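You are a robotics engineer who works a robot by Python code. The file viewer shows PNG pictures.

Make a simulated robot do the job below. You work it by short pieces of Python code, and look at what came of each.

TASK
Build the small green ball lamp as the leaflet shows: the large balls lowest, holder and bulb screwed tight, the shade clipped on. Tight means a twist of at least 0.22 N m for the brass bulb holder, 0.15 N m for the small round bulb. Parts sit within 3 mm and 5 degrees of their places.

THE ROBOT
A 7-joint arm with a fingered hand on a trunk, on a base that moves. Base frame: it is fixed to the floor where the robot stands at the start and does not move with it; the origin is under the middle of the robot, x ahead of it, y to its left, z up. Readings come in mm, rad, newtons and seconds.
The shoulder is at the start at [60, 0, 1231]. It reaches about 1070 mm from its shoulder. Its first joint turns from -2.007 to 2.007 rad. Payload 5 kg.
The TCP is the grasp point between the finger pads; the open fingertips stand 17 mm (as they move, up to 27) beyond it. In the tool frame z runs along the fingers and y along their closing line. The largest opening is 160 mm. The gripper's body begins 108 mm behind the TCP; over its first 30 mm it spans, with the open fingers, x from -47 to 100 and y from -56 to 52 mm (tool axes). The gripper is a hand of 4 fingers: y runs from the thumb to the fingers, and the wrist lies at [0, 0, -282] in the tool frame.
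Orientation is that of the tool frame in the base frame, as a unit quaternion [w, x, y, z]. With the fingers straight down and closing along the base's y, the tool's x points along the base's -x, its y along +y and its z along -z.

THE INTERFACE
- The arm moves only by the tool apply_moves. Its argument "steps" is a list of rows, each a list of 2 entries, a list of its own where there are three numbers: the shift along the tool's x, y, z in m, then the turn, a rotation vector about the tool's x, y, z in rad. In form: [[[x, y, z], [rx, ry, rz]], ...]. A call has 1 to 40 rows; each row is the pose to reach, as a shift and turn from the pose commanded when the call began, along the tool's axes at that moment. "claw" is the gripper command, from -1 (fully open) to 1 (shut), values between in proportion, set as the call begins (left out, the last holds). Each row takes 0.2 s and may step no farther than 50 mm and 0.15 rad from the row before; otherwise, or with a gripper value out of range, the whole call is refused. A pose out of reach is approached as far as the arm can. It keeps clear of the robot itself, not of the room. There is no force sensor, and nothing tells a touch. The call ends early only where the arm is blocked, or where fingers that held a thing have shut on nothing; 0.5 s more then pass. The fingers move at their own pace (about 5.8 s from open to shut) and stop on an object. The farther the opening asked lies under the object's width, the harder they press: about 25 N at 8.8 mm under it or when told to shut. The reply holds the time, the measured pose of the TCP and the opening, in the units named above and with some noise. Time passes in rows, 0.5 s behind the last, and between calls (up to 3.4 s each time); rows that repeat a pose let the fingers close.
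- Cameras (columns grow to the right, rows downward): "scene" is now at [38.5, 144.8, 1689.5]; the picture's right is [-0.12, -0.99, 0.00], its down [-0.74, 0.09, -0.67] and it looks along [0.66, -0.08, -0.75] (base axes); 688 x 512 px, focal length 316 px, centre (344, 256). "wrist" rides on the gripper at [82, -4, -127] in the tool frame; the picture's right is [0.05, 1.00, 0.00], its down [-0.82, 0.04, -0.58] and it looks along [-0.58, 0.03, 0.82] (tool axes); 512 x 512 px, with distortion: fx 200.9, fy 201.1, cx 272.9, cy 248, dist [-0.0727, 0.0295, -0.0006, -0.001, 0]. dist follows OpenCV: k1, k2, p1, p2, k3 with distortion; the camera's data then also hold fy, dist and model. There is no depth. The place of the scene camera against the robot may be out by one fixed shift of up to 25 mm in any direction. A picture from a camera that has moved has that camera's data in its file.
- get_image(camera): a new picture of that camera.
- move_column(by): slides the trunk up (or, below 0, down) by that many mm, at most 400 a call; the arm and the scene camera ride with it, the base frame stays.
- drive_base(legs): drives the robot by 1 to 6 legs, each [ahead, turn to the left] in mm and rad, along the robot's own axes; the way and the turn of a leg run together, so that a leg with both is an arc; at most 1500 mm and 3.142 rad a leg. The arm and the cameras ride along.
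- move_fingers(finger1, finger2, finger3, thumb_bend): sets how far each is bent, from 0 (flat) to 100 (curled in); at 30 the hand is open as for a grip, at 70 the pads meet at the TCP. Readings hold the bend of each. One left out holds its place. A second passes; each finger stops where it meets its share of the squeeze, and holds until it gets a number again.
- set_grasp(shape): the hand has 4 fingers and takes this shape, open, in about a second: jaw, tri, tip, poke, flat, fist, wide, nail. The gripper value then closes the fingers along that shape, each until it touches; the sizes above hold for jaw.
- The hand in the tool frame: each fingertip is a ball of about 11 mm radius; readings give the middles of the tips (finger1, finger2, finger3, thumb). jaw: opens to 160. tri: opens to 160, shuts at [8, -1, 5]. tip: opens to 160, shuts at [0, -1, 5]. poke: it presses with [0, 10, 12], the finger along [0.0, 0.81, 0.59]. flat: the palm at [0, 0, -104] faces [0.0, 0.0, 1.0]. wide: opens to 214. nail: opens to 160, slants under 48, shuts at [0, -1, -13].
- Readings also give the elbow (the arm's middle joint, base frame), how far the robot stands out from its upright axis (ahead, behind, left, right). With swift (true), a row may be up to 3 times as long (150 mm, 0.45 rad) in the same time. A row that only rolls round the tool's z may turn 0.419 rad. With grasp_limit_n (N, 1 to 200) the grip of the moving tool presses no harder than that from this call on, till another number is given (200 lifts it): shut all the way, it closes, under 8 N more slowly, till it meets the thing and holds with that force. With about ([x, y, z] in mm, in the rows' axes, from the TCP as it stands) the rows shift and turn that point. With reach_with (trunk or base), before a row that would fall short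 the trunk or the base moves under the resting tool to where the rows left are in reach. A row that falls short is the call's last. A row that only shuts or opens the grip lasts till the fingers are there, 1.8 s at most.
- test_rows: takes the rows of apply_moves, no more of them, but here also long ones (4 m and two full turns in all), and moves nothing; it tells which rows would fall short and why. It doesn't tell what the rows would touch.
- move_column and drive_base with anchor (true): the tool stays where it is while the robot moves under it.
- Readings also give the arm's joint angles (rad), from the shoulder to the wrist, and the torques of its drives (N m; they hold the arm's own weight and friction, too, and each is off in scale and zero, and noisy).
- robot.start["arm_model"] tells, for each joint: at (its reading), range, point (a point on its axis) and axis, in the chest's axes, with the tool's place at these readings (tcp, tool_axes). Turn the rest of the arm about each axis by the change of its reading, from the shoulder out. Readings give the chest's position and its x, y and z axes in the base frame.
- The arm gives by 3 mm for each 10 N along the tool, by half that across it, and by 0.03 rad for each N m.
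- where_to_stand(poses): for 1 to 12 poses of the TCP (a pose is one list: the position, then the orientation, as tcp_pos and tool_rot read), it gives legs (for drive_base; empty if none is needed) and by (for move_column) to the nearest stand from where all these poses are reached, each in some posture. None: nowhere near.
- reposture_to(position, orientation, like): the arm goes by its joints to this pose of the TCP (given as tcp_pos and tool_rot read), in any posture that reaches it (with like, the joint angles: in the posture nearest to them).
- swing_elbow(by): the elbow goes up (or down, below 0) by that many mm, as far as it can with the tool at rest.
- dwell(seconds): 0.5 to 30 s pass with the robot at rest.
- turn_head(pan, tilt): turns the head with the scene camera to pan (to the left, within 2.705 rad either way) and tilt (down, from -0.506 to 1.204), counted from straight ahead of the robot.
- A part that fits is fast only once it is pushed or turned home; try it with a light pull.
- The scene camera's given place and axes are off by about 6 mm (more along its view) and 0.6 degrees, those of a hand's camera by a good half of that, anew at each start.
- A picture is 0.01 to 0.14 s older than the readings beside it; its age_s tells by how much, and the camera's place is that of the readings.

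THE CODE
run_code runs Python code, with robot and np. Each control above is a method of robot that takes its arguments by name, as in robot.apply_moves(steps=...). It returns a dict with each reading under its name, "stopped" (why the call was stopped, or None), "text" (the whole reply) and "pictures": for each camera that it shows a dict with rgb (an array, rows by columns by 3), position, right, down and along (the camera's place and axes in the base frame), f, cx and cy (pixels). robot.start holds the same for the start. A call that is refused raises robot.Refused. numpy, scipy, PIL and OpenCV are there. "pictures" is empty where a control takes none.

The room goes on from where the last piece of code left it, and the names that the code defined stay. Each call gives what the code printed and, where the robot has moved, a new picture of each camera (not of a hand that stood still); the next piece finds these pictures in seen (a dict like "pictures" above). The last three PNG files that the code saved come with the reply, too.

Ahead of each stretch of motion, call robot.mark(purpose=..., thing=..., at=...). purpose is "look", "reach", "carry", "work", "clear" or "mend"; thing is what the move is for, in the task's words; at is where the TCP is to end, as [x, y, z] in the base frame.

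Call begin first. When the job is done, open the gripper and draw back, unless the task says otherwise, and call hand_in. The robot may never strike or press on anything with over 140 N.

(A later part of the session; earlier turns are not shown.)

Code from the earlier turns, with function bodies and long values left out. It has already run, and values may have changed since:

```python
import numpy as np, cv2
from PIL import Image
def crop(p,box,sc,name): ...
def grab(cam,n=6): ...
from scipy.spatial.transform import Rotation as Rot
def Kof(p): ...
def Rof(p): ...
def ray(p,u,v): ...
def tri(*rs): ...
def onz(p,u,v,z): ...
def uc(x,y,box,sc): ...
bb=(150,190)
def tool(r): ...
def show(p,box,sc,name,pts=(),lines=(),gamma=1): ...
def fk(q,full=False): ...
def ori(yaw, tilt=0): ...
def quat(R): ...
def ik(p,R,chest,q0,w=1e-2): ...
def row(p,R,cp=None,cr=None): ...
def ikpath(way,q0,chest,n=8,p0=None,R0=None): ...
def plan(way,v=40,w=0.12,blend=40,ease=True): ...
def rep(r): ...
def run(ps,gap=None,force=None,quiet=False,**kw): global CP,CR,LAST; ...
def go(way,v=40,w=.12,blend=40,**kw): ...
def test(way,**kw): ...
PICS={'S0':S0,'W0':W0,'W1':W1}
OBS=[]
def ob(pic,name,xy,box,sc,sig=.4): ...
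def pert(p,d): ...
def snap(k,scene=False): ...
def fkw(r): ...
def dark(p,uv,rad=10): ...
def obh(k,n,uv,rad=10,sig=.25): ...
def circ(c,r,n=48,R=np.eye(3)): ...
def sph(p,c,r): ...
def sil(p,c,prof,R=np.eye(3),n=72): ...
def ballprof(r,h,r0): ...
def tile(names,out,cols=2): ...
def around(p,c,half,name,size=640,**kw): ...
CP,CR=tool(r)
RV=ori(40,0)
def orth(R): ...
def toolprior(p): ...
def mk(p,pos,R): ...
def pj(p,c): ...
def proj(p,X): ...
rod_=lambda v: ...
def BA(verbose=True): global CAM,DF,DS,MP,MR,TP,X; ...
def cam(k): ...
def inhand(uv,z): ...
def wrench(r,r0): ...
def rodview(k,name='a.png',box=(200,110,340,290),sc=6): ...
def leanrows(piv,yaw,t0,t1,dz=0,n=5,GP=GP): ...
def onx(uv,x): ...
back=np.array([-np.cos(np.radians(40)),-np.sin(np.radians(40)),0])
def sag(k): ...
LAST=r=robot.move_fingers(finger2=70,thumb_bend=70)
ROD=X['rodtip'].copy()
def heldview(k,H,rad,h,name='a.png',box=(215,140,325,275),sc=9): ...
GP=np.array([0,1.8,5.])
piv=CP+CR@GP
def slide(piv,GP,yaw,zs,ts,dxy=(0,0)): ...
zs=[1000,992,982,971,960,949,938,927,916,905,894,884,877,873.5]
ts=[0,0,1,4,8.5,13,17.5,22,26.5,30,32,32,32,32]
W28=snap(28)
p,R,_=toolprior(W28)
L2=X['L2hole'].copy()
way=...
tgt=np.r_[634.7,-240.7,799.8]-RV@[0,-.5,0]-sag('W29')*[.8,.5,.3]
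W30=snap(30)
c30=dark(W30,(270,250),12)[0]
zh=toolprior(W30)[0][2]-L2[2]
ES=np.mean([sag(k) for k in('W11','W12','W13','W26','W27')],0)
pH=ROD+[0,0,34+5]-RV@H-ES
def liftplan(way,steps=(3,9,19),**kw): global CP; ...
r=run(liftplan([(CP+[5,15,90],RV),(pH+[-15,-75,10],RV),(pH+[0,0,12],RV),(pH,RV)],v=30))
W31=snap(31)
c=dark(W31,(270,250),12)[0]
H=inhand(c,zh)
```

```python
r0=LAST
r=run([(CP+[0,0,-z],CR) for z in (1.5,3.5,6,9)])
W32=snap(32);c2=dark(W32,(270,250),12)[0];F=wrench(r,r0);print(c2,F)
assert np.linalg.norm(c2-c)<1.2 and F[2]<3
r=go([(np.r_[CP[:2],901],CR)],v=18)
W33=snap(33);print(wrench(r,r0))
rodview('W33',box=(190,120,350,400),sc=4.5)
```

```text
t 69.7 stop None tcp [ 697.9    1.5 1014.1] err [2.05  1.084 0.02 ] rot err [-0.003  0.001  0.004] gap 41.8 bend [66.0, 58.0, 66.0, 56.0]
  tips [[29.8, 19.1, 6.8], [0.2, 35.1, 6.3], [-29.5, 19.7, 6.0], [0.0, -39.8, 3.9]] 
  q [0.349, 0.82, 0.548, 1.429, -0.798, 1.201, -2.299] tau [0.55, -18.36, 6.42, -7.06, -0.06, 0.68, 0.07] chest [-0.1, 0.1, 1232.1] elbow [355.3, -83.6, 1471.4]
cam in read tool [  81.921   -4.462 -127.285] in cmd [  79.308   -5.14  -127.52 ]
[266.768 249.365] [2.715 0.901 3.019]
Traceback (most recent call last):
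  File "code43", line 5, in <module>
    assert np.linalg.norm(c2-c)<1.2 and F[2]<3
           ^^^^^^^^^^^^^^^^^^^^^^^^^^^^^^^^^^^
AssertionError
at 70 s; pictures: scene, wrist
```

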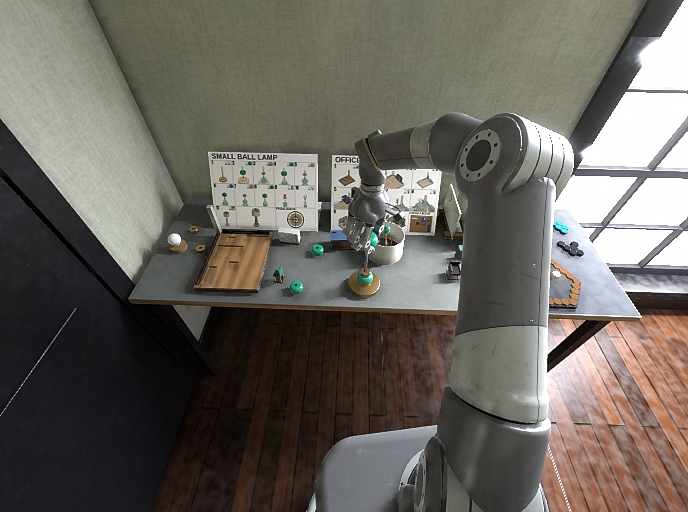

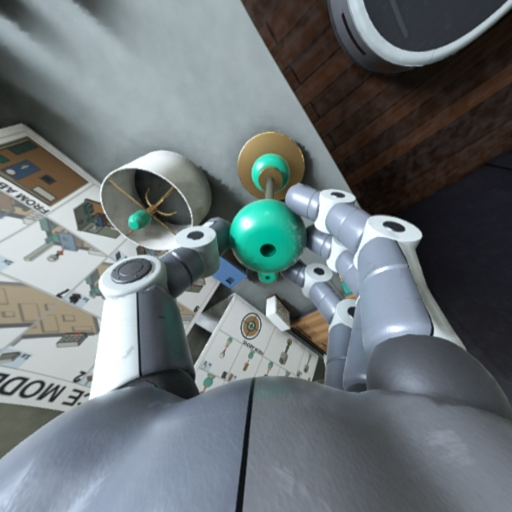

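```python
heldview('W32',H,13,34,box=(205,120,335,285),sc=7)
for k in('W11','W12','W26','W27','W31','W32'): print(k,PICS[k]['r']['joint torques'],toolprior(PICS[k])[0],sag(k))
```

```text
hole bottom [698.345  -0.704 995.321] [698.747  -0.667 998.235]
W11 [-0.19, -20.74, 6.68, -9.79, -0.06, 0.07, -0.01] [ 701.107   -0.031 1022.787] [2.33  0.052 0.139]
W12 [-0.9, -20.56, 6.33, -9.98, -0.13, 0.04, 0.05] [ 699.243    1.225 1008.022] [ 1.666  1.708 -0.626]
W26 [-0.1, -19.7, 7.52, -9.83, -0.03, 0.14, -0.03] [ 700.462   -2.993 1020.127] [ 2.419 -0.456 -1.354]
W27 [-0.67, -20.04, 7.1, -9.22, -0.11, 0.26, 0.03] [ 699.494   -1.185 1010.017] [ 1.951  1.053 -1.963]
W31 [0.15, -20.33, 7.96, -9.31, -0.07, 0.05, 0.04] [ 698.399    1.157 1020.733] [ 2.549  0.741 -2.348]
W32 [0.55, -18.36, 6.42, -7.06, -0.06, 0.68, 0.07] [ 697.982    1.278 1014.349] [2.133 0.862 0.268]
at 70 s; pictures: a.png
```

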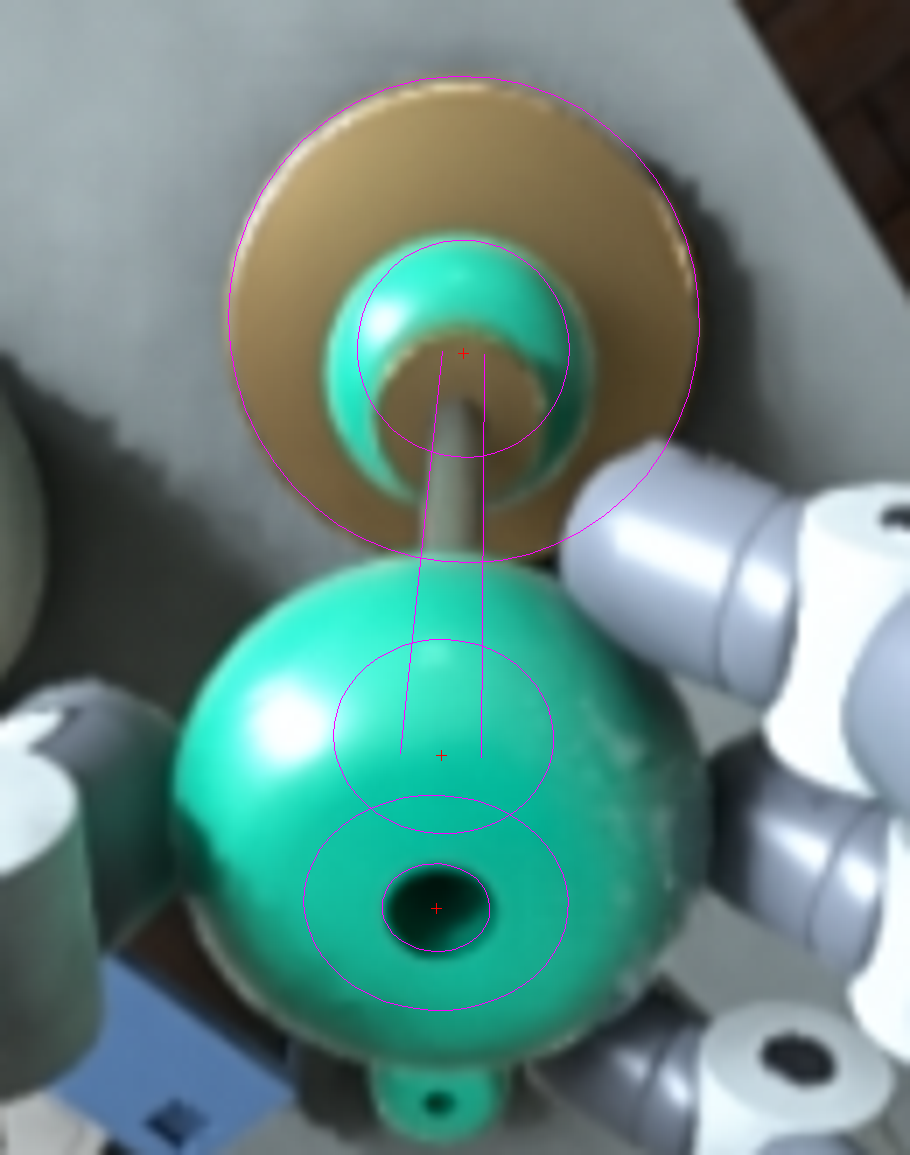

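```python
r=run([(CP+[1.2,.5,0],CR),(CP+[1.2,.5,-2],CR),(CP+[1.2,.5,-5],CR)])
W33=snap(33);c2=dark(W33,(270,250),12)[0];F=wrench(r,r0);print(c2,F,sag('W33'))
```

```text
t 70.7 stop None tcp [ 698.3    1.1 1006.8] err [ 1.25   0.184 -2.28 ] rot err [-0.005  0.002  0.002] gap 41.8 bend [65.0, 58.0, 66.0, 56.0]
  tips [[29.8, 19.1, 6.8], [0.2, 35.1, 6.3], [-29.5, 19.7, 6.0], [0.0, -39.8, 3.9]] 
  q [0.346, 0.833, 0.545, 1.422, -0.799, 1.199, -2.297] tau [-0.87, -19.7, 7.63, -9.75, -0.13, 0.02, 0.06] chest [-0.1, -0.0, 1231.9] elbow [358.6, -87.8, 1465.9]
cam in read tool [  80.922   -5.369 -129.174] in cmd [  79.17    -5.909 -127.32 ]
[266.815 249.23 ] [-0.451 -0.14   0.558] [ 1.852  0.246 -1.017]
at 71 s; pictures: scene, wrist
```

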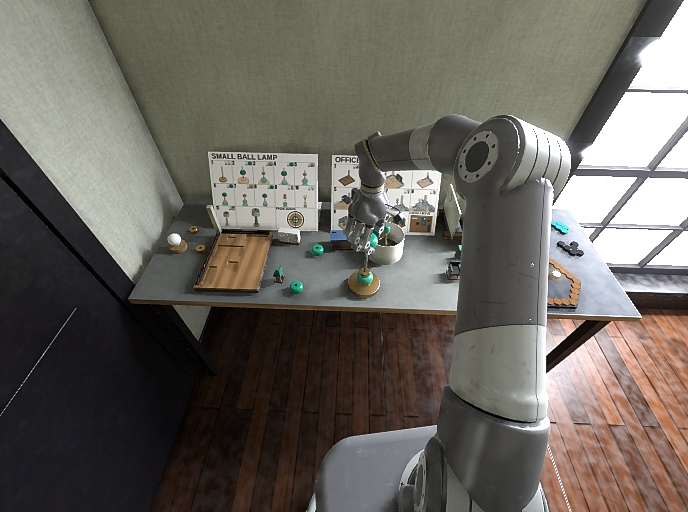

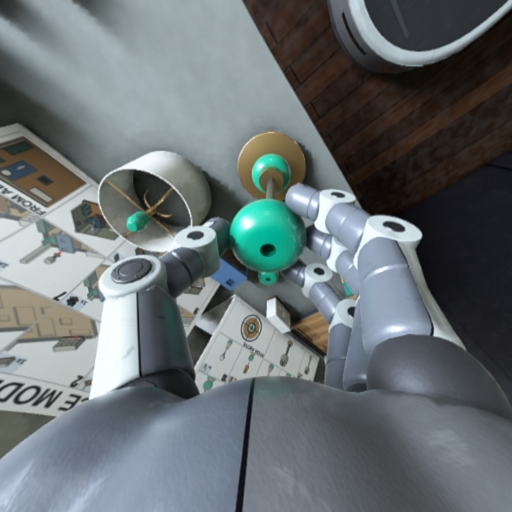

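```python
r=go([(np.r_[CP[:2],901],CR)],v=18)
W34=snap(34);print(wrench(r,r0))
rodview('W34',box=(190,120,350,400),sc=4.5)
robot.mark(purpose='clear',thing='second large ball',at=[630.,-55.,960.])
r=run([(CP,CR)],gap=72)
W35=snap(35)
rodview('W35','b.png',box=(190,120,350,400),sc=4.5)
```

```text
t 72.6 stop None tcp [699.5   1.3 901.8] err [2.45  0.384 0.8  ] rot err [-0.003  0.003  0.002] gap 41.7 bend [66.0, 58.0, 66.0, 56.0]
  tips [[29.8, 19.1, 6.8], [0.2, 35.1, 6.3], [-29.5, 19.7, 6.0], [0.0, -39.8, 3.9]] 
  q [0.312, 0.995, 0.49, 1.424, -0.82, 1.011, -2.19] tau [0.03, -21.89, 7.33, -8.49, -0.31, -0.07, 0.06] chest [-0.2, 0.2, 1231.9] elbow [394.6, -88.2, 1411.9]
cam in read tool [  82.028   -5.937 -126.234] in cmd [  79.329   -7.342 -127.4  ]
[-0.107  0.747 -0.383]
t 74.0 stop None tcp [699.7   1.3 901.6] err [2.65  0.384 0.6  ] rot err [-0.004  0.001  0.002] gap 72.6 bend [52.0, 52.0, 52.0, 52.0]
  tips [[29.8, 46.4, 5.8], [-0.7, 47.6, 5.7], [-30.2, 45.9, 5.5], [0.4, -50.1, 3.8]] 
  q [0.312, 0.995, 0.49, 1.424, -0.82, 1.009, -2.189] tau [-0.66, -20.47, 7.64, -7.8, -0.07, 0.2, 0.01] chest [-0.3, -0.0, 1231.9] elbow [394.6, -88.2, 1411.9]
cam in read tool [  82.03    -6.132 -126.316] in cmd [  79.329   -7.342 -127.2  ]
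at 74 s; pictures: scene, wrist, a.png, b.png
```

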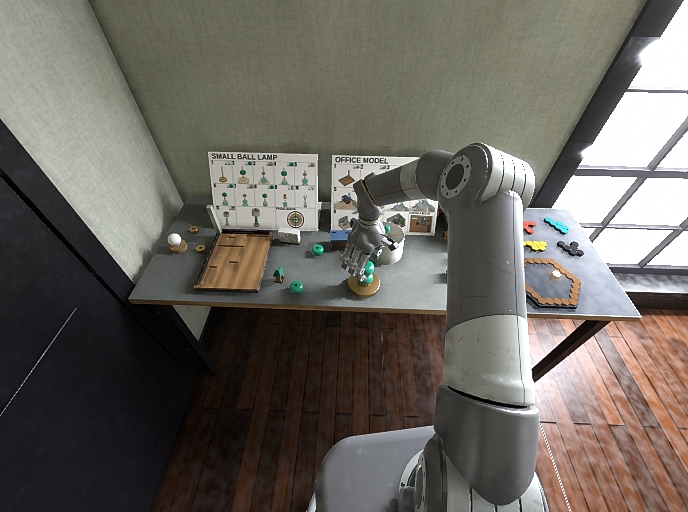

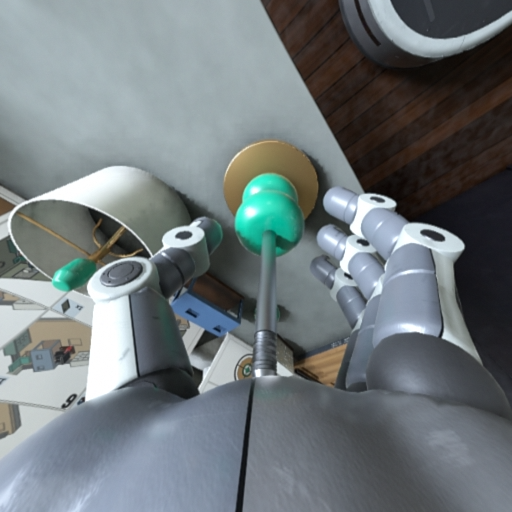

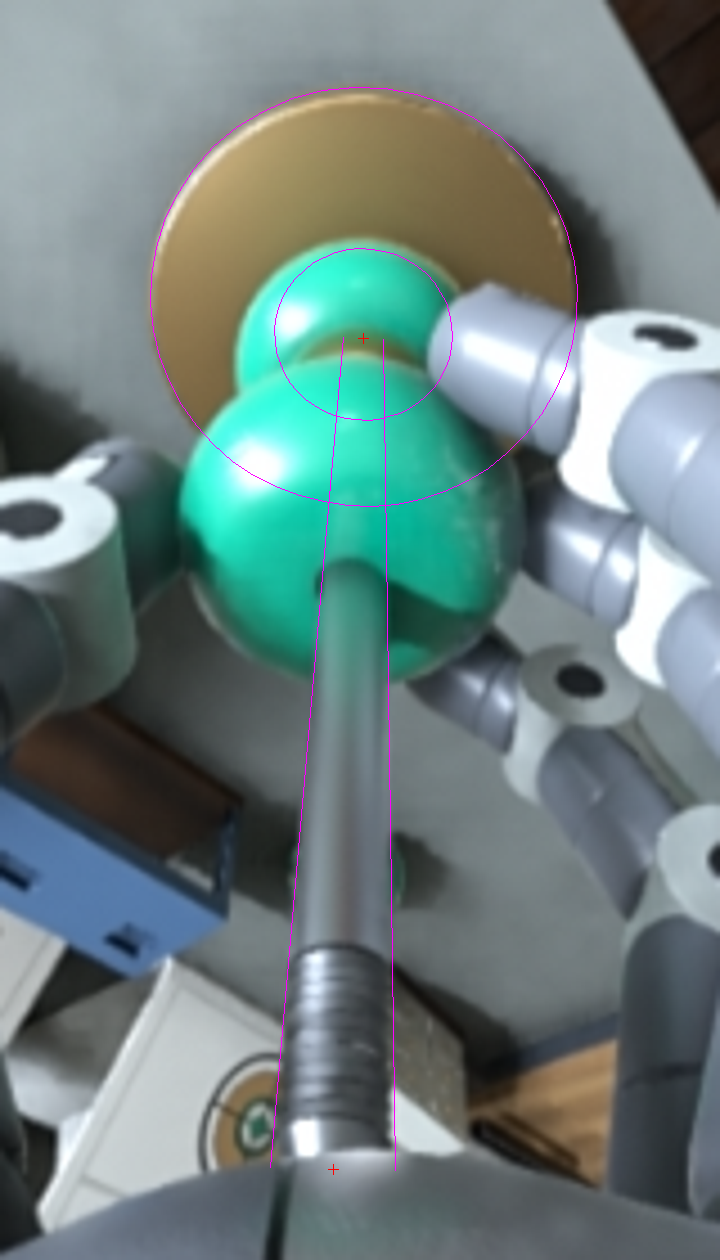

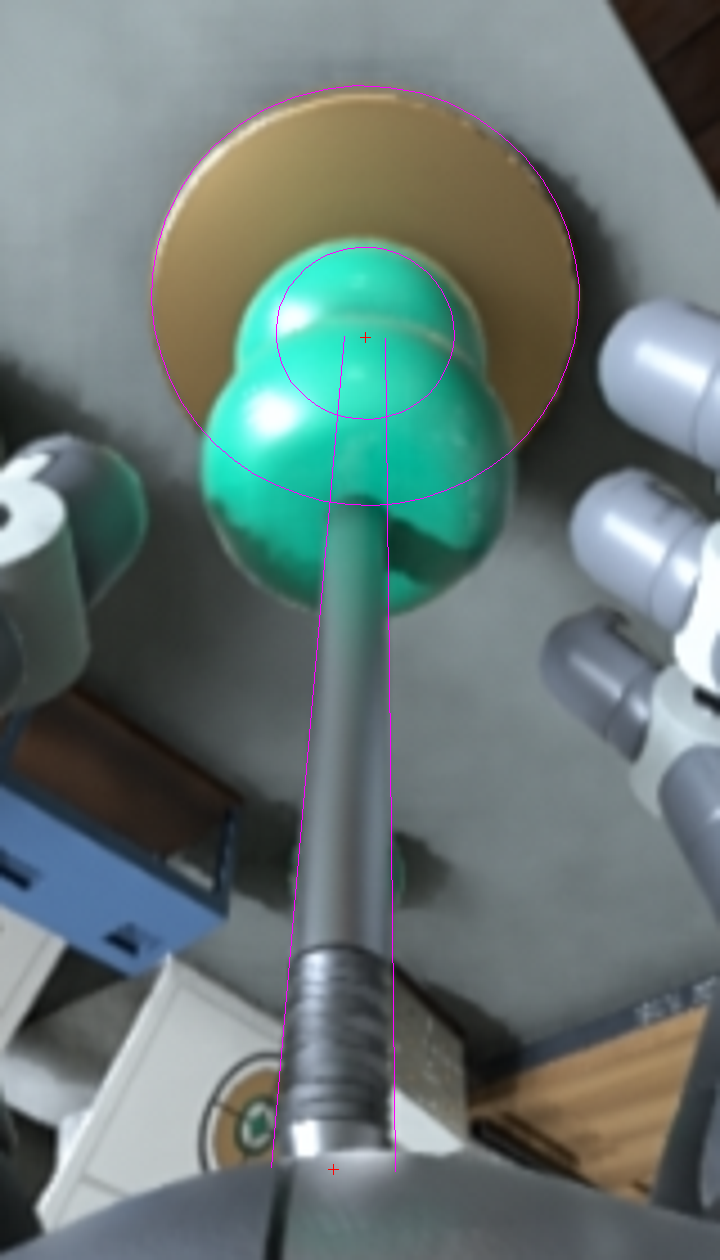

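```python
c=cam('S0');E={}
for n,a,z in [('S1',(877,570),808),('S2',(1003,346),808),('spA',(259,232),797),('spB',(303,346),797),('bulb',(146,297),838),('stand',(172,336),795),('floorFL',(265,585),790),('floorBL',(415,262),790),('wall top',(355,97),895)]:
    E[n]=onz(c,*uc(*a,bb,6),z);print(n,E[n])
def trystand(bx,by,h,seq):
    Rh=Rot.from_euler('z',h,degrees=True).as_matrix()
    rows=[row([500,0,1060],ori(20))]
    for n,p,R in seq:
        rw=row(Rh.T@(np.array(p,float)-[bx,by,0]),Rh.T@R)
        q,e=ik(p,R,(bx,by,1231,np.radians(h)),np.array([0,.9,.3,1.4,-.5,1,-2]))
        print(n,robot.test_rows(steps=rows+[rw])['text'].split('\n')[0][:200],q.round(2))
seq=[('spA',[*E['spA'][:2],798],ori(20)),('spB',[*E['spB'][:2],798],ori(60)),('S1',[*E['S1'][:2],798],ori(-40)),('S1',[*E['S1'][:2],798],ori(40)),('S1up',[*E['S1'][:2],900],ori(-30)),('lamp',[699,0,915],ori(-30)),('lamp',[699,0,1030],ori(-30)),('holder',[689,-470,820],ori(-60)),('holderup',[689,-470,880],ori(-60)),('shade',[699,0,1220],ori(-30))]
trystand(380,237,-5,seq)
```

```text
S1 [708.357 236.061 808.   ]
S2 [876.859 153.893 808.   ]
spA [1051.712  651.592  797.   ]
spB [938.631 601.998 797.   ]
bulb [952.129 686.983 838.   ]
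stand [959.468 689.047 795.   ]
floorFL [751.762 592.046 790.   ]
floorBL [1017.285  544.831  790.   ]
wall top [1065.077  559.614  895.   ]
spA every row is in reach [-0.61  1.41  0.21  0.72 -0.57  1.2  -1.56]
spB every row is in reach [-0.51  1.12  0.32  1.44 -0.67  0.77 -1.87]
S1 every row is in reach [-0.01  0.8   0.09  2.54  0.37 -0.23 -1.14]
S1 every row is in reach [-0.18  0.8  -0.07  2.54 -0.19 -0.23 -1.93]
S1up would fall short: row 2 (row 2: joint 4 at its end (1 is at the shoulder); short by 35.0 mm and 0.105 rad; the last pose is in reach with the trunk moved by 100.0 mm; with reach_with the robot looks f [-0.03  0.44  0.07  2.57 -0.24  0.2  -0.9 ]
lamp every row is in reach [ 0.67  0.44  0.02  2.42 -0.12  0.32 -1.82]
lamp every row is in reach [ 0.51  0.13 -0.13  2.4  -0.16  0.72 -1.99]
holder every row is in reach [ 1.16  1.37  0.04  0.74 -0.38  1.21 -2.07]
holderup every row is in reach [ 1.15  1.26  0.02  0.81 -0.37  1.27 -2.1 ]
shade every row is in reach [ 0.43 -0.18 -0.19  2.15 -0.43  1.38 -2.13]
at 74 s; pictures: scene, wrist
```

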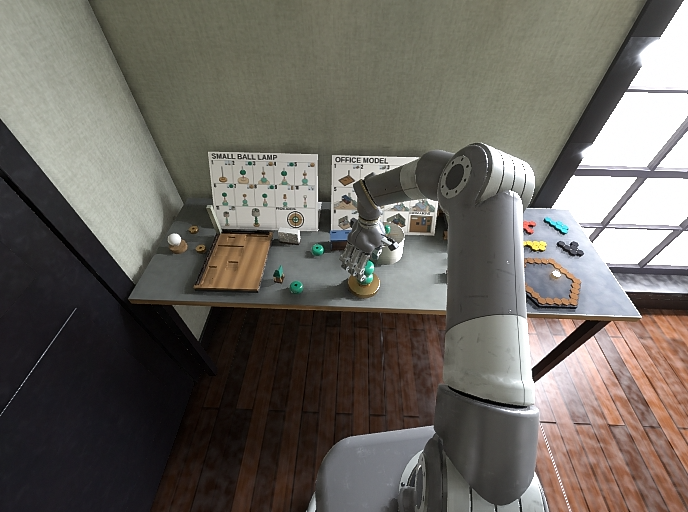

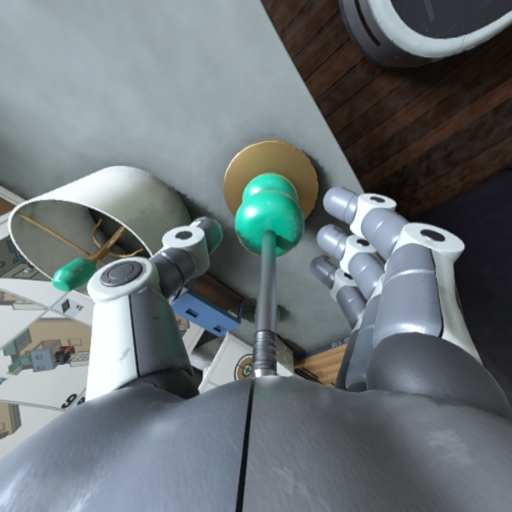

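```python
robot.mark(purpose='clear',thing='second large ball',at=[680.,30.,1045.])
r=go([(np.r_[CP[:2],1020],CR),([680,30,1045],CR)],v=35,gap=48,blend=20)
robot.mark(purpose='reach',thing='second brass spacer',at=[939.,602.,798.])
def resync(r):
    global CP,CR,LAST
    p0=np.array(LAST['chest position']);A0=orth(np.array(LAST['chest axes']).T)
    p1=np.array(r['chest position']);A1=orth(np.array(r['chest axes']).T)
    D=Rot.from_euler('z',Rot.from_matrix(A1@A0.T).as_rotvec()[2]).as_matrix()
    CP=p1+D@(CP-p0);CR=D@CR;LAST=r;rep(r);print(r['robot x, y, heading'])
r=robot.drive_base(legs=[[50,0.76],[262,0],[50,-0.62]]);resync(r)
W36=snap(36,True)
show(PICS['S36'],(190,180,370,320),6,'a.png',gamma=.8)
```

```text
t 75.6 stop None tcp [ 681.9   29.8 1046.9] err [ 1.9 -0.2  1.9] rot err [-0.006 -0.     0.002] gap 48.0 bend [58.0, 58.0, 58.0, 58.0]
  tips [[29.9, 34.8, 5.8], [-0.4, 34.1, 5.5], [-30.6, 35.1, 5.8], [-0.4, -37.8, 4.0]] 
  q [0.337, 0.747, 0.581, 1.478, -0.791, 1.237, -2.267] tau [-1.3, -18.34, 7.18, -9.45, -0.08, 0.24, -0.02] chest [0.2, 0.1, 1231.8] elbow [338.8, -74.3, 1491.6]
t 81.2 stop None tcp [ 951.6  355.5 1045.2] err [2.816 0.882 0.8  ] rot err [ 0.     0.    -0.003] gap 48.2 bend [58.0, 58.0, 58.0, 58.0]
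  tips [[29.9, 34.8, 5.8], [-0.4, 34.1, 5.5], [-30.6, 35.1, 5.8], [-0.4, -37.8, 4.0]] 
  q [0.337, 0.749, 0.579, 1.477, -0.787, 1.237, -2.262] tau [-0.3, -18.52, 6.41, -8.78, -0.14, 0.06, 0.02] chest [281.0, 223.9, 1231.2] elbow [626.4, 201.6, 1493.6]
[280.2, 221.3, 0.151]
cam in read tool [  83.54    -5.146 -128.6  ] in cmd [  81.027   -6.465 -129.4  ]
at 81 s; pictures: scene, wrist, a.png
```

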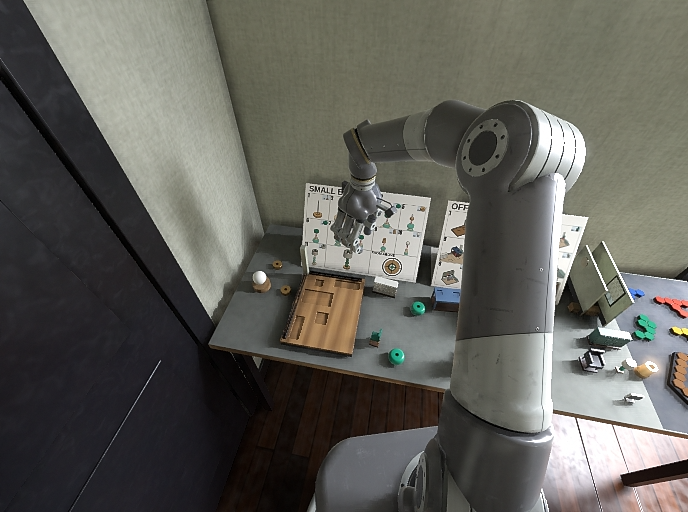

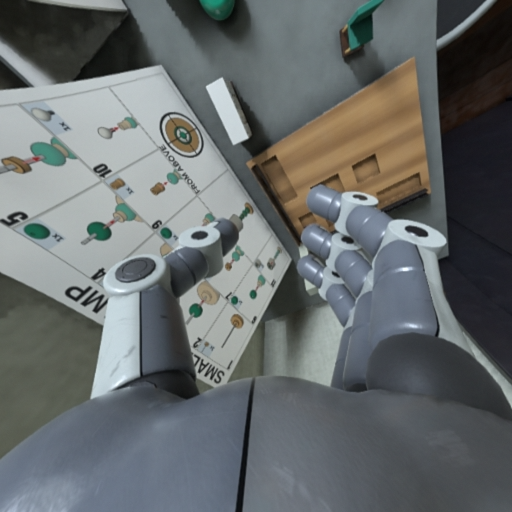

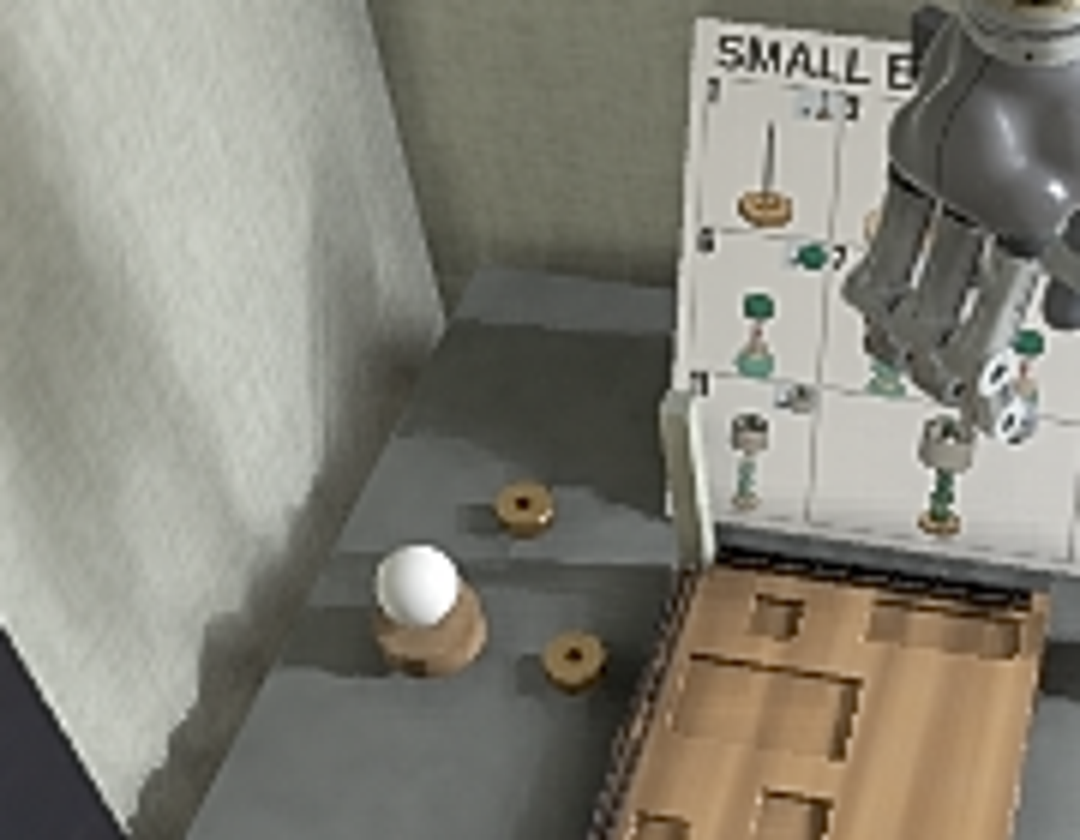

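```python
c=cam('S36');b36=(190,180)
for n,a,z in [('spA',(522,502),797),('spB',(573,655),797),('bulb',(417,586),838),('stand',(430,625),800),('postfoot',(700,568),793)]:
    print(n,onz(c,*uc(*a,b36,6),z))
for n,a,b in [('bulb',(417,586),(146,297)),('posttop',(678,398),(355,97)),('spA',(522,502),(259,232)),('spB',(573,655),(303,346))]:
    print(n,tri(ray(c,*uc(*a,b36,6)),ray(cam('S0'),*uc(*b,bb,6))))
TL=tri(ray(c,306,183),ray(cam('S0'),207.7,151))[0];TR=tri(ray(c,431,197),ray(cam('S0'),317.7,153.6))[0];BR=tri(ray(c,415.5,282.5),ray(cam('S0'),317.5,230.5),ray(cam('W36'),162,65))[0]
print(TL,TR,BR)
u,v=np.meshgrid(np.linspace(0,1,1200),np.linspace(0,1,900))
Pp=TL+u.reshape(-1,1)*(TR-TL)+v.reshape(-1,1)*(BR-TR)
uv=proj(cam('W36'),Pp).reshape(900,1200,2).astype(np.float32)
Image.fromarray(np.clip(cv2.remap(W36['rgb'].astype(np.float32),uv[...,0],uv[...,1],cv2.INTER_CUBIC)*1.3,0,255).astype(np.uint8)).save('a.png')
```

```text
spA [1049.56   648.967  797.   ]
spB [935.649 599.304 797.   ]
bulb [950.958 684.725 838.   ]
stand [951.856 684.933 800.   ]
postfoot [1004.956  534.23   793.   ]
bulb (array([945.766, 682.71 , 844.311]), [0.4, 0.4])
posttop (array([999.151, 532.381, 946.671]), [0.7, 0.7])
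spA (array([1041.784,  646.363,  805.98 ]), [0.3, 0.3])
spB (array([928.316, 596.734, 807.267]), [0.0, 0.0])
[1183.172  531.537 1059.426] [1136.821  119.727 1048.43 ] [989.397 144.338 785.789]
at 81 s; pictures: a.png
```

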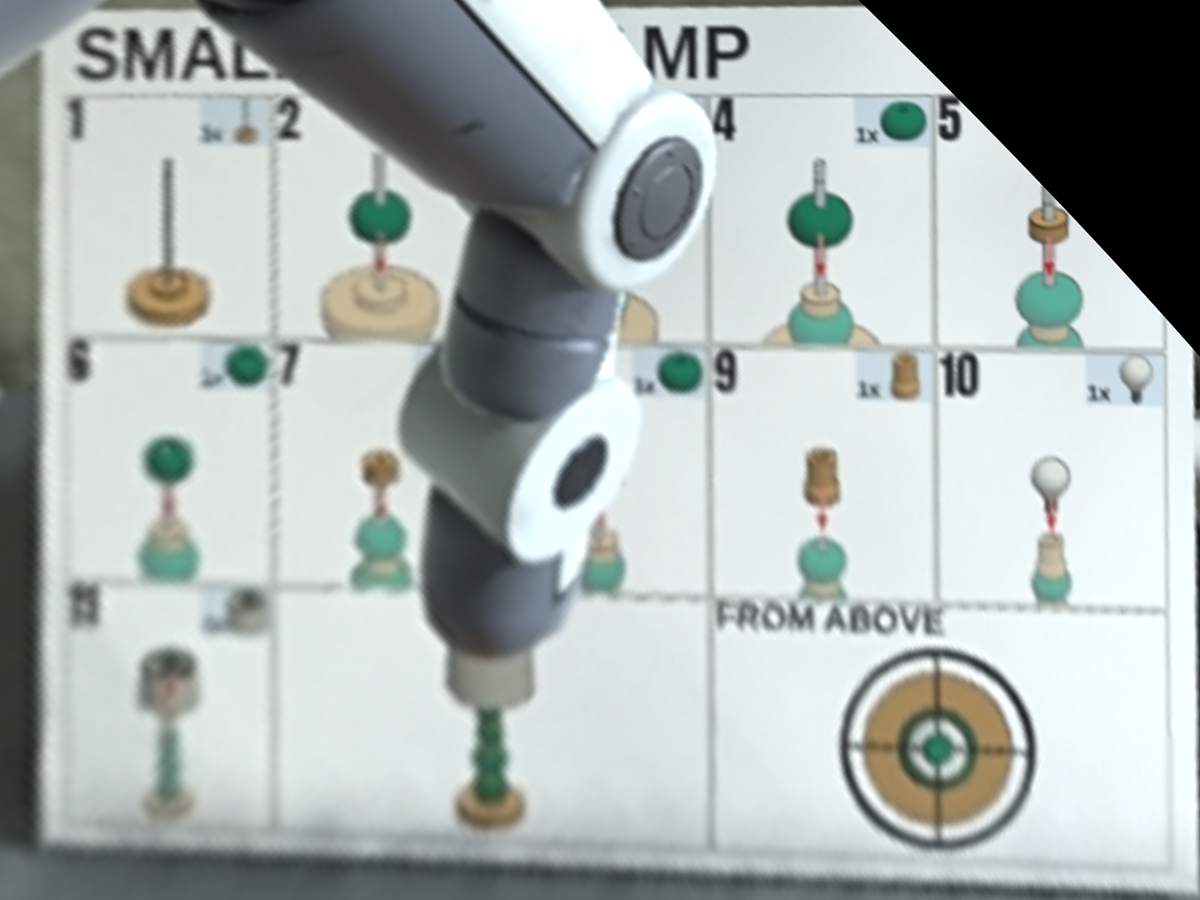

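```python
RB=ori(80)
way=[([915,540,1015],ori(72)),([928,596,975],RB)]
test(way)
r=go(way,v=38)
W37=snap(37,True)
show(W37,(150,70,410,300),4.5,'a.png',gamma=.8)
around(cam('S37'),[699,0,880],45,'b.png',size=900)
```

```text
every row is in reach
t 83.4 stop None tcp [930.1 596.8 977.1] err [2.1 0.8 2.1] rot err [-0.001  0.002 -0.007] gap 48.2 bend [58.0, 58.0, 58.0, 58.0]
  tips [[29.9, 34.8, 5.8], [-0.4, 34.1, 5.5], [-30.6, 35.1, 5.8], [-0.4, -37.8, 4.0]] 
  q [-0.082, 1.026, 0.604, 1.168, -0.939, 1.311, -2.471] tau [-0.09, -22.24, 9.13, -8.67, -0.05, 0.15, 0.05] chest [281.3, 223.6, 1231.2] elbow [673.3, 334.0, 1403.4]
cam in read tool [  82.681   -5.199 -127.18 ] in cmd [  81.367   -6.732 -129.4  ]
at 83 s; pictures: scene, wrist, a.png, b.png
```

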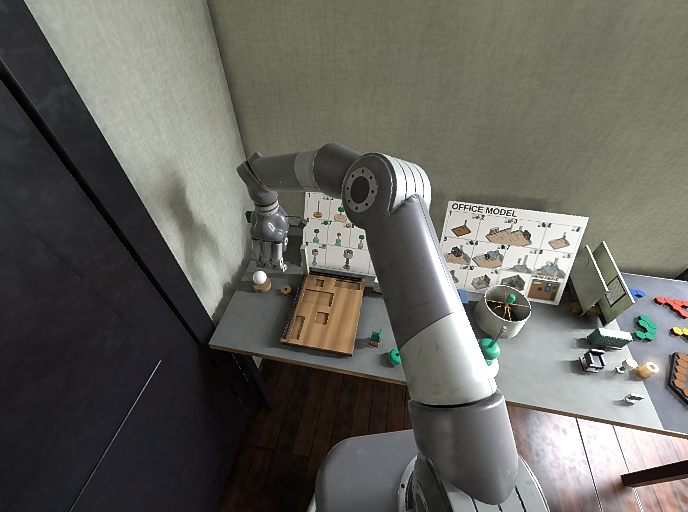

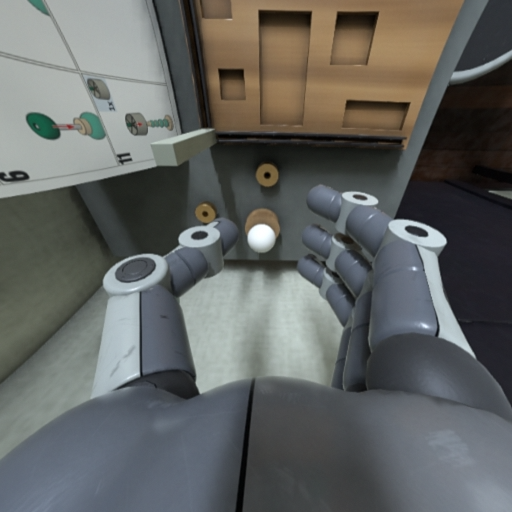

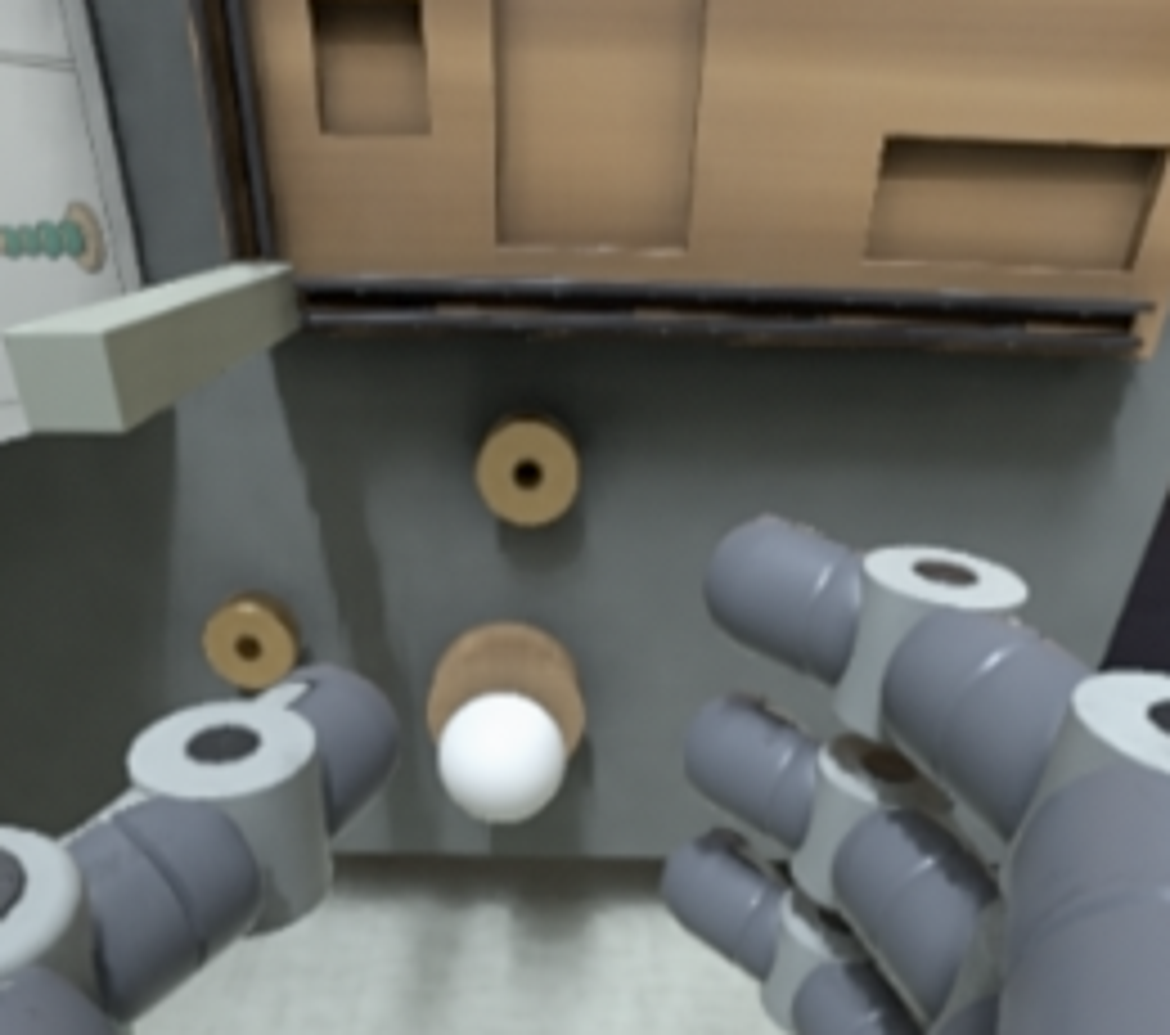

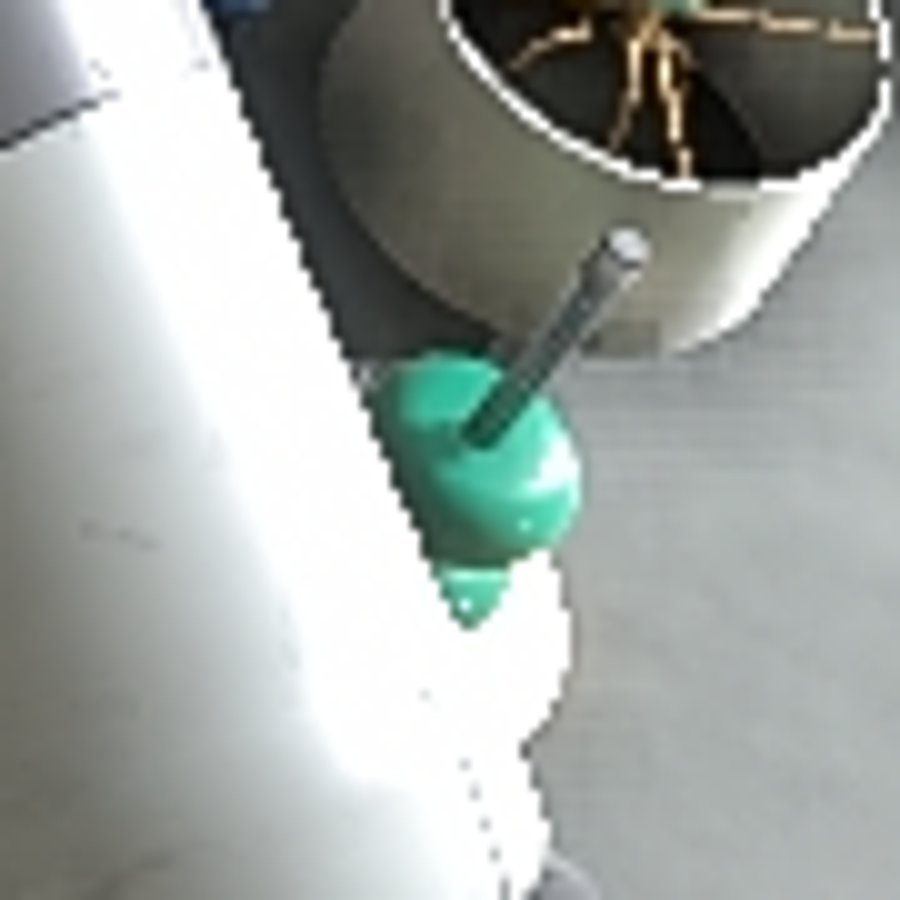

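```python
c=cam('W37');b=(150,70)
obh('W37','spB',(266.5,174.5),6);obh('W37','spA',(204.5,213.5),6)
SB=onz(c,*OBS[-2][2],796.8);SA=onz(c,*OBS[-1][2],796.8);print(SB,SA)
for n,a,z in [('floor edge',(530,338),793),('floor edge',(900,347),793),('floor edge z800',(530,338),800),('post',(10,334),947),('post',(105,336),947),('post',(127,430),947),('post',(32,428),947),('standL',(428,705),805),('standR',(585,705),805),('stand near',(507,622),783),('bulbL',(439,757),842),('bulbR',(565,757),842),('spBL',(476,472),797),('spBR',(579,472),797)]:
    P_=onz(c,*uc(*a,b,4.5),z);print(n,P_,(RB.T@(P_-SB))[:2])
print(tri(ray(c,*uc(502,757,b,4.5)),ray(cam('S36'),*uc(417,586,b36,6)),ray(cam('S0'),*uc(146,297,bb,6))))
print(tri(ray(c,*uc(68,382,b,4.5)),ray(cam('S36'),*uc(678,398,b36,6)),ray(cam('S0'),*uc(355,97,bb,6))))
print(tri(ray(c,*OBS[-2][2]),ray(cam('S36'),*uc(573,655,b36,6))))
```

```text
W37 spB [266.801 174.909] [6.415 6.48 ]
W37 spA [204.708 213.511] [5.097 5.921]
[937.009 597.24  796.8  ] [1050.26   645.976  796.8  ]
floor edge [930.31  556.455 793.   ] [41.328 -0.486]
floor edge [814.201 573.315 793.   ] [ 44.887 116.787]
floor edge z800 [930.014 555.548 800.   ] [42.273 -0.351]
post [1006.119  523.875  947.   ] [ 60.249 -80.8  ]
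post [990.966 526.48  947.   ] [ 60.315 -65.425]
post [993.022 540.805 947.   ] [ 45.851 -64.962]
post [1009.033  538.045  947.   ] [ 45.789 -81.21 ]
standL [986.535 674.596 805.   ] [-84.781 -35.341]
standR [927.806 682.436 805.   ] [-82.304  23.856]
stand near [954.06  654.818 783.   ] [-59.664  -6.794]
bulbL [978.496 675.448 842.   ] [-84.224 -27.277]
bulbR [935.59  681.162 842.   ] [-82.401  15.97 ]
spBL [954.017 594.114 797.   ] [  0.125 -17.293]
spBR [919.977 598.658 797.   ] [ 1.561 17.019]
(array([958.62 , 688.542, 829.742]), [2.3, 1.2, 3.1])
(array([1000.152,  532.514,  945.895]), [0.4, 0.5, 0.9])
(array([937.189, 598.877, 794.555]), [1.0, 1.0])
at 83 s; pictures: none, as the robot has not moved
```

```python
RB=ori(70);e=sag('W37');print(e)
p=np.r_[SB[:2],0]-RB@[0,-1,0]-e
r=go([(p+[0,0,950],RB),(p+[0,0,828],RB)],v=26,gap=46)
W38=snap(38)
obh('W38','spB',proj(cam('W38'),SB)[0],9)
print(onz(cam('W38'),*OBS[-1][2],796.8),sag('W38'),tri(*[ray(cam(o[0]),*o[2]) for o in OBS if o[1]=='spB']))
show(cam('W38'),(170,110,380,340),5,'a.png',lines=[circ(SB,16.5)],gamma=.8)
```

```text
[2.37  0.591 2.108]
t 85.4 stop None tcp [937.3 596.6 828. ] err [ 3.601 -0.391  2.108] rot err [-0.001  0.004 -0.001] gap 46.9 bend [58.0, 59.0, 58.0, 58.0]
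  tips [[29.9, 34.8, 5.8], [-0.3, 32.9, 6.5], [-30.2, 34.3, 6.1], [-0.5, -36.3, 4.3]] 
  q [-0.122, 1.271, 0.546, 1.079, -0.956, 1.121, -2.227] tau [-0.59, -23.36, 8.58, -7.24, -0.1, 0.09, 0.05] chest [282.0, 222.9, 1230.1] elbow [700.6, 351.8, 1312.8]
cam in read tool [  81.677   -3.656 -126.442] in cmd [  80.546   -7.608 -128.708]
W38 spB [269.416 220.244] [10.481 12.027]
[937.389 596.647 796.8  ] [ 3.215 -0.543  1.715] (array([937.372, 597.501, 795.32 ]), [0.3, 0.3])
at 85 s; pictures: scene, wrist, a.png
```

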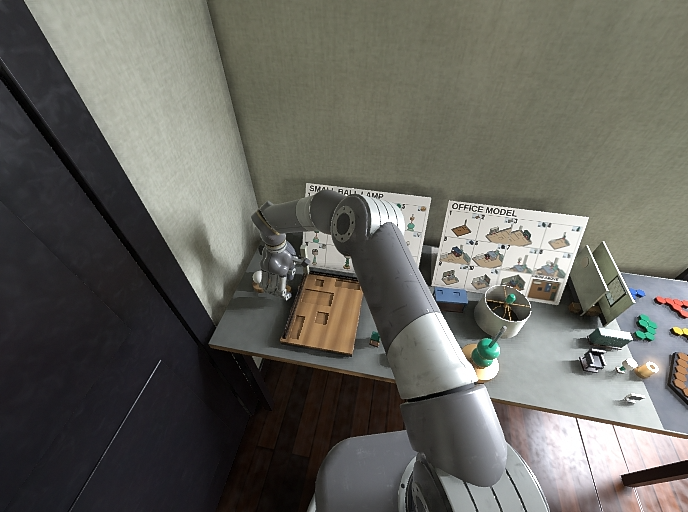

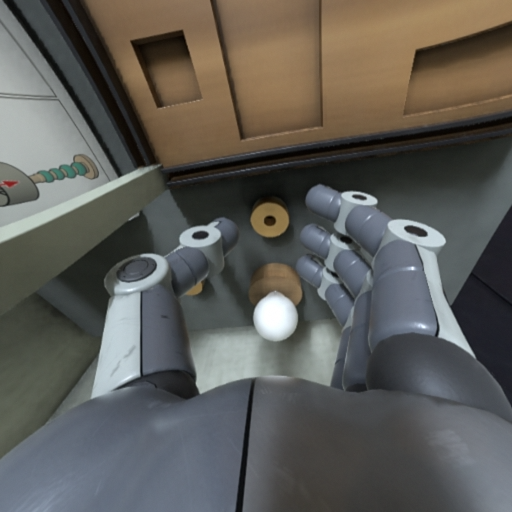

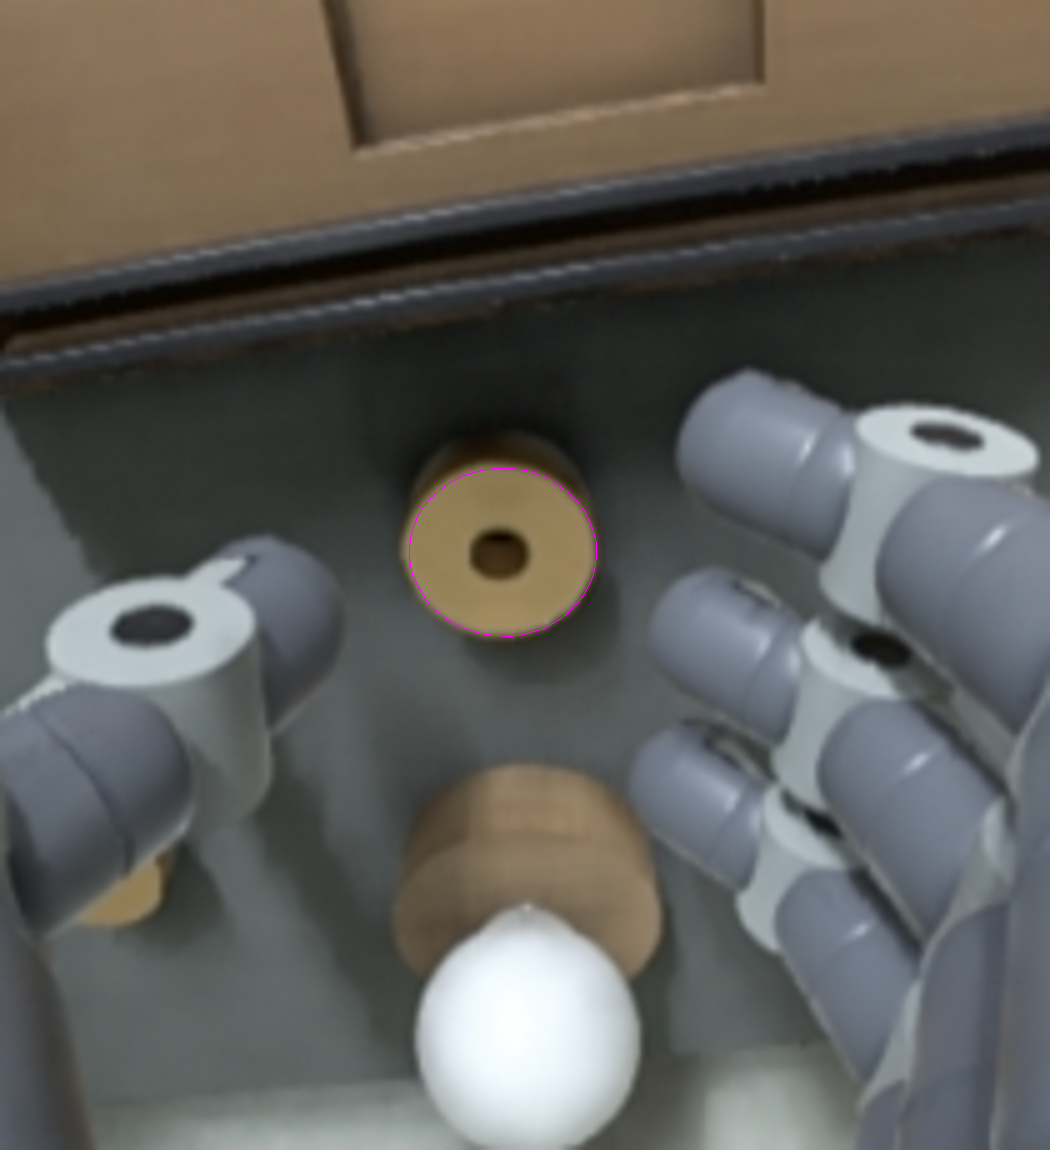

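```python
r0=LAST
tgt=np.array([937.3,596.8,798.5])-RB@[0,-.5,0]-sag('W38')
r=go([(tgt,RB)],v=13)
W39=snap(39);print(wrench(r,r0))
c=dark(W39,(269,238),10)[0];zh=toolprior(W39)[0][2]-796.8;print(c,inhand(c,zh))
assert abs(inhand(c,zh)[0])<2.2 and zh<2.8
r=run([(CP,CR)],gap=21,force=5)
W40=snap(40);print(wrench(r,r0))
c=dark(W40,(269,238),10)[0];zh=toolprior(W40)[0][2]-796.8;print(c,inhand(c,zh))
robot.mark(purpose='carry',thing='second brass spacer',at=[698.,-1.,916.])
r=run([(CP+[0,0,z],CR) for z in (1,4,10,18)])
W41=snap(41)
show(W40,(190,170,360,290),7,'a.png');show(W41,(190,170,360,290),7,'b.png')
```

```text
t 86.5 stop None tcp [936.9 598.2 798.8] err [3.285 0.686 2.015] rot err [ 0.     0.003 -0.001] gap 46.5 bend [58.0, 59.0, 58.0, 58.0]
  tips [[29.9, 34.8, 5.8], [-0.3, 32.9, 6.5], [-30.2, 34.3, 6.1], [-0.5, -36.3, 4.3]] 
  q [-0.134, 1.326, 0.534, 1.044, -0.956, 1.091, -2.22] tau [-0.61, -23.3, 8.08, -7.05, -0.11, 0.1, 0.01] chest [281.7, 222.6, 1230.1] elbow [703.7, 359.1, 1289.8]
cam in read tool [  83.161   -4.415 -127.372] in cmd [  81.334   -7.559 -129.415]
[0.007 0.189 0.348]
[268.136 237.381] [ 0.008 -1.036  1.855]
t 87.5 stop None tcp [936.6 598.  798.3] err [2.985 0.486 1.515] rot err [ 0.     0.003 -0.001] gap 31.8 bend [64.0, 62.0, 64.0, 62.0]
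  tips [[30.4, 23.0, 6.7], [-0.5, 25.9, 5.9], [-29.9, 24.1, 5.8], [-0.5, -27.5, 2.5]] 
  q [-0.134, 1.325, 0.534, 1.047, -0.956, 1.087, -2.218] tau [-0.49, -22.25, 8.84, -7.34, 0.07, 0.38, -0.05] chest [282.0, 222.8, 1230.1] elbow [703.2, 360.1, 1289.4]
cam in read tool [  83.161   -4.415 -127.472] in cmd [  81.625   -7.345 -129.015]
[0.982 0.29  0.027]
[270.688 237.979] [-0.153  0.917  1.422]
t 88.9 stop None tcp [936.1 598.3 816. ] err [2.485 0.786 1.215] rot err [-0.001  0.004 -0.001] gap 31.2 bend [64.0, 62.0, 64.0, 62.0]
  tips [[30.4, 23.0, 6.7], [-0.1, 27.1, 5.9], [-29.9, 24.1, 5.8], [-0.5, -27.5, 2.5]] 
  q [-0.131, 1.293, 0.538, 1.065, -0.953, 1.107, -2.224] tau [-0.55, -23.89, 9.04, -7.75, -0.02, 0.31, 0.0] chest [282.2, 222.9, 1230.1] elbow [703.6, 357.2, 1305.7]
cam in read tool [  82.005   -3.344 -127.64 ] in cmd [  80.147   -5.85  -129.015]
at 89 s; pictures: scene, wrist, a.png, b.png
```

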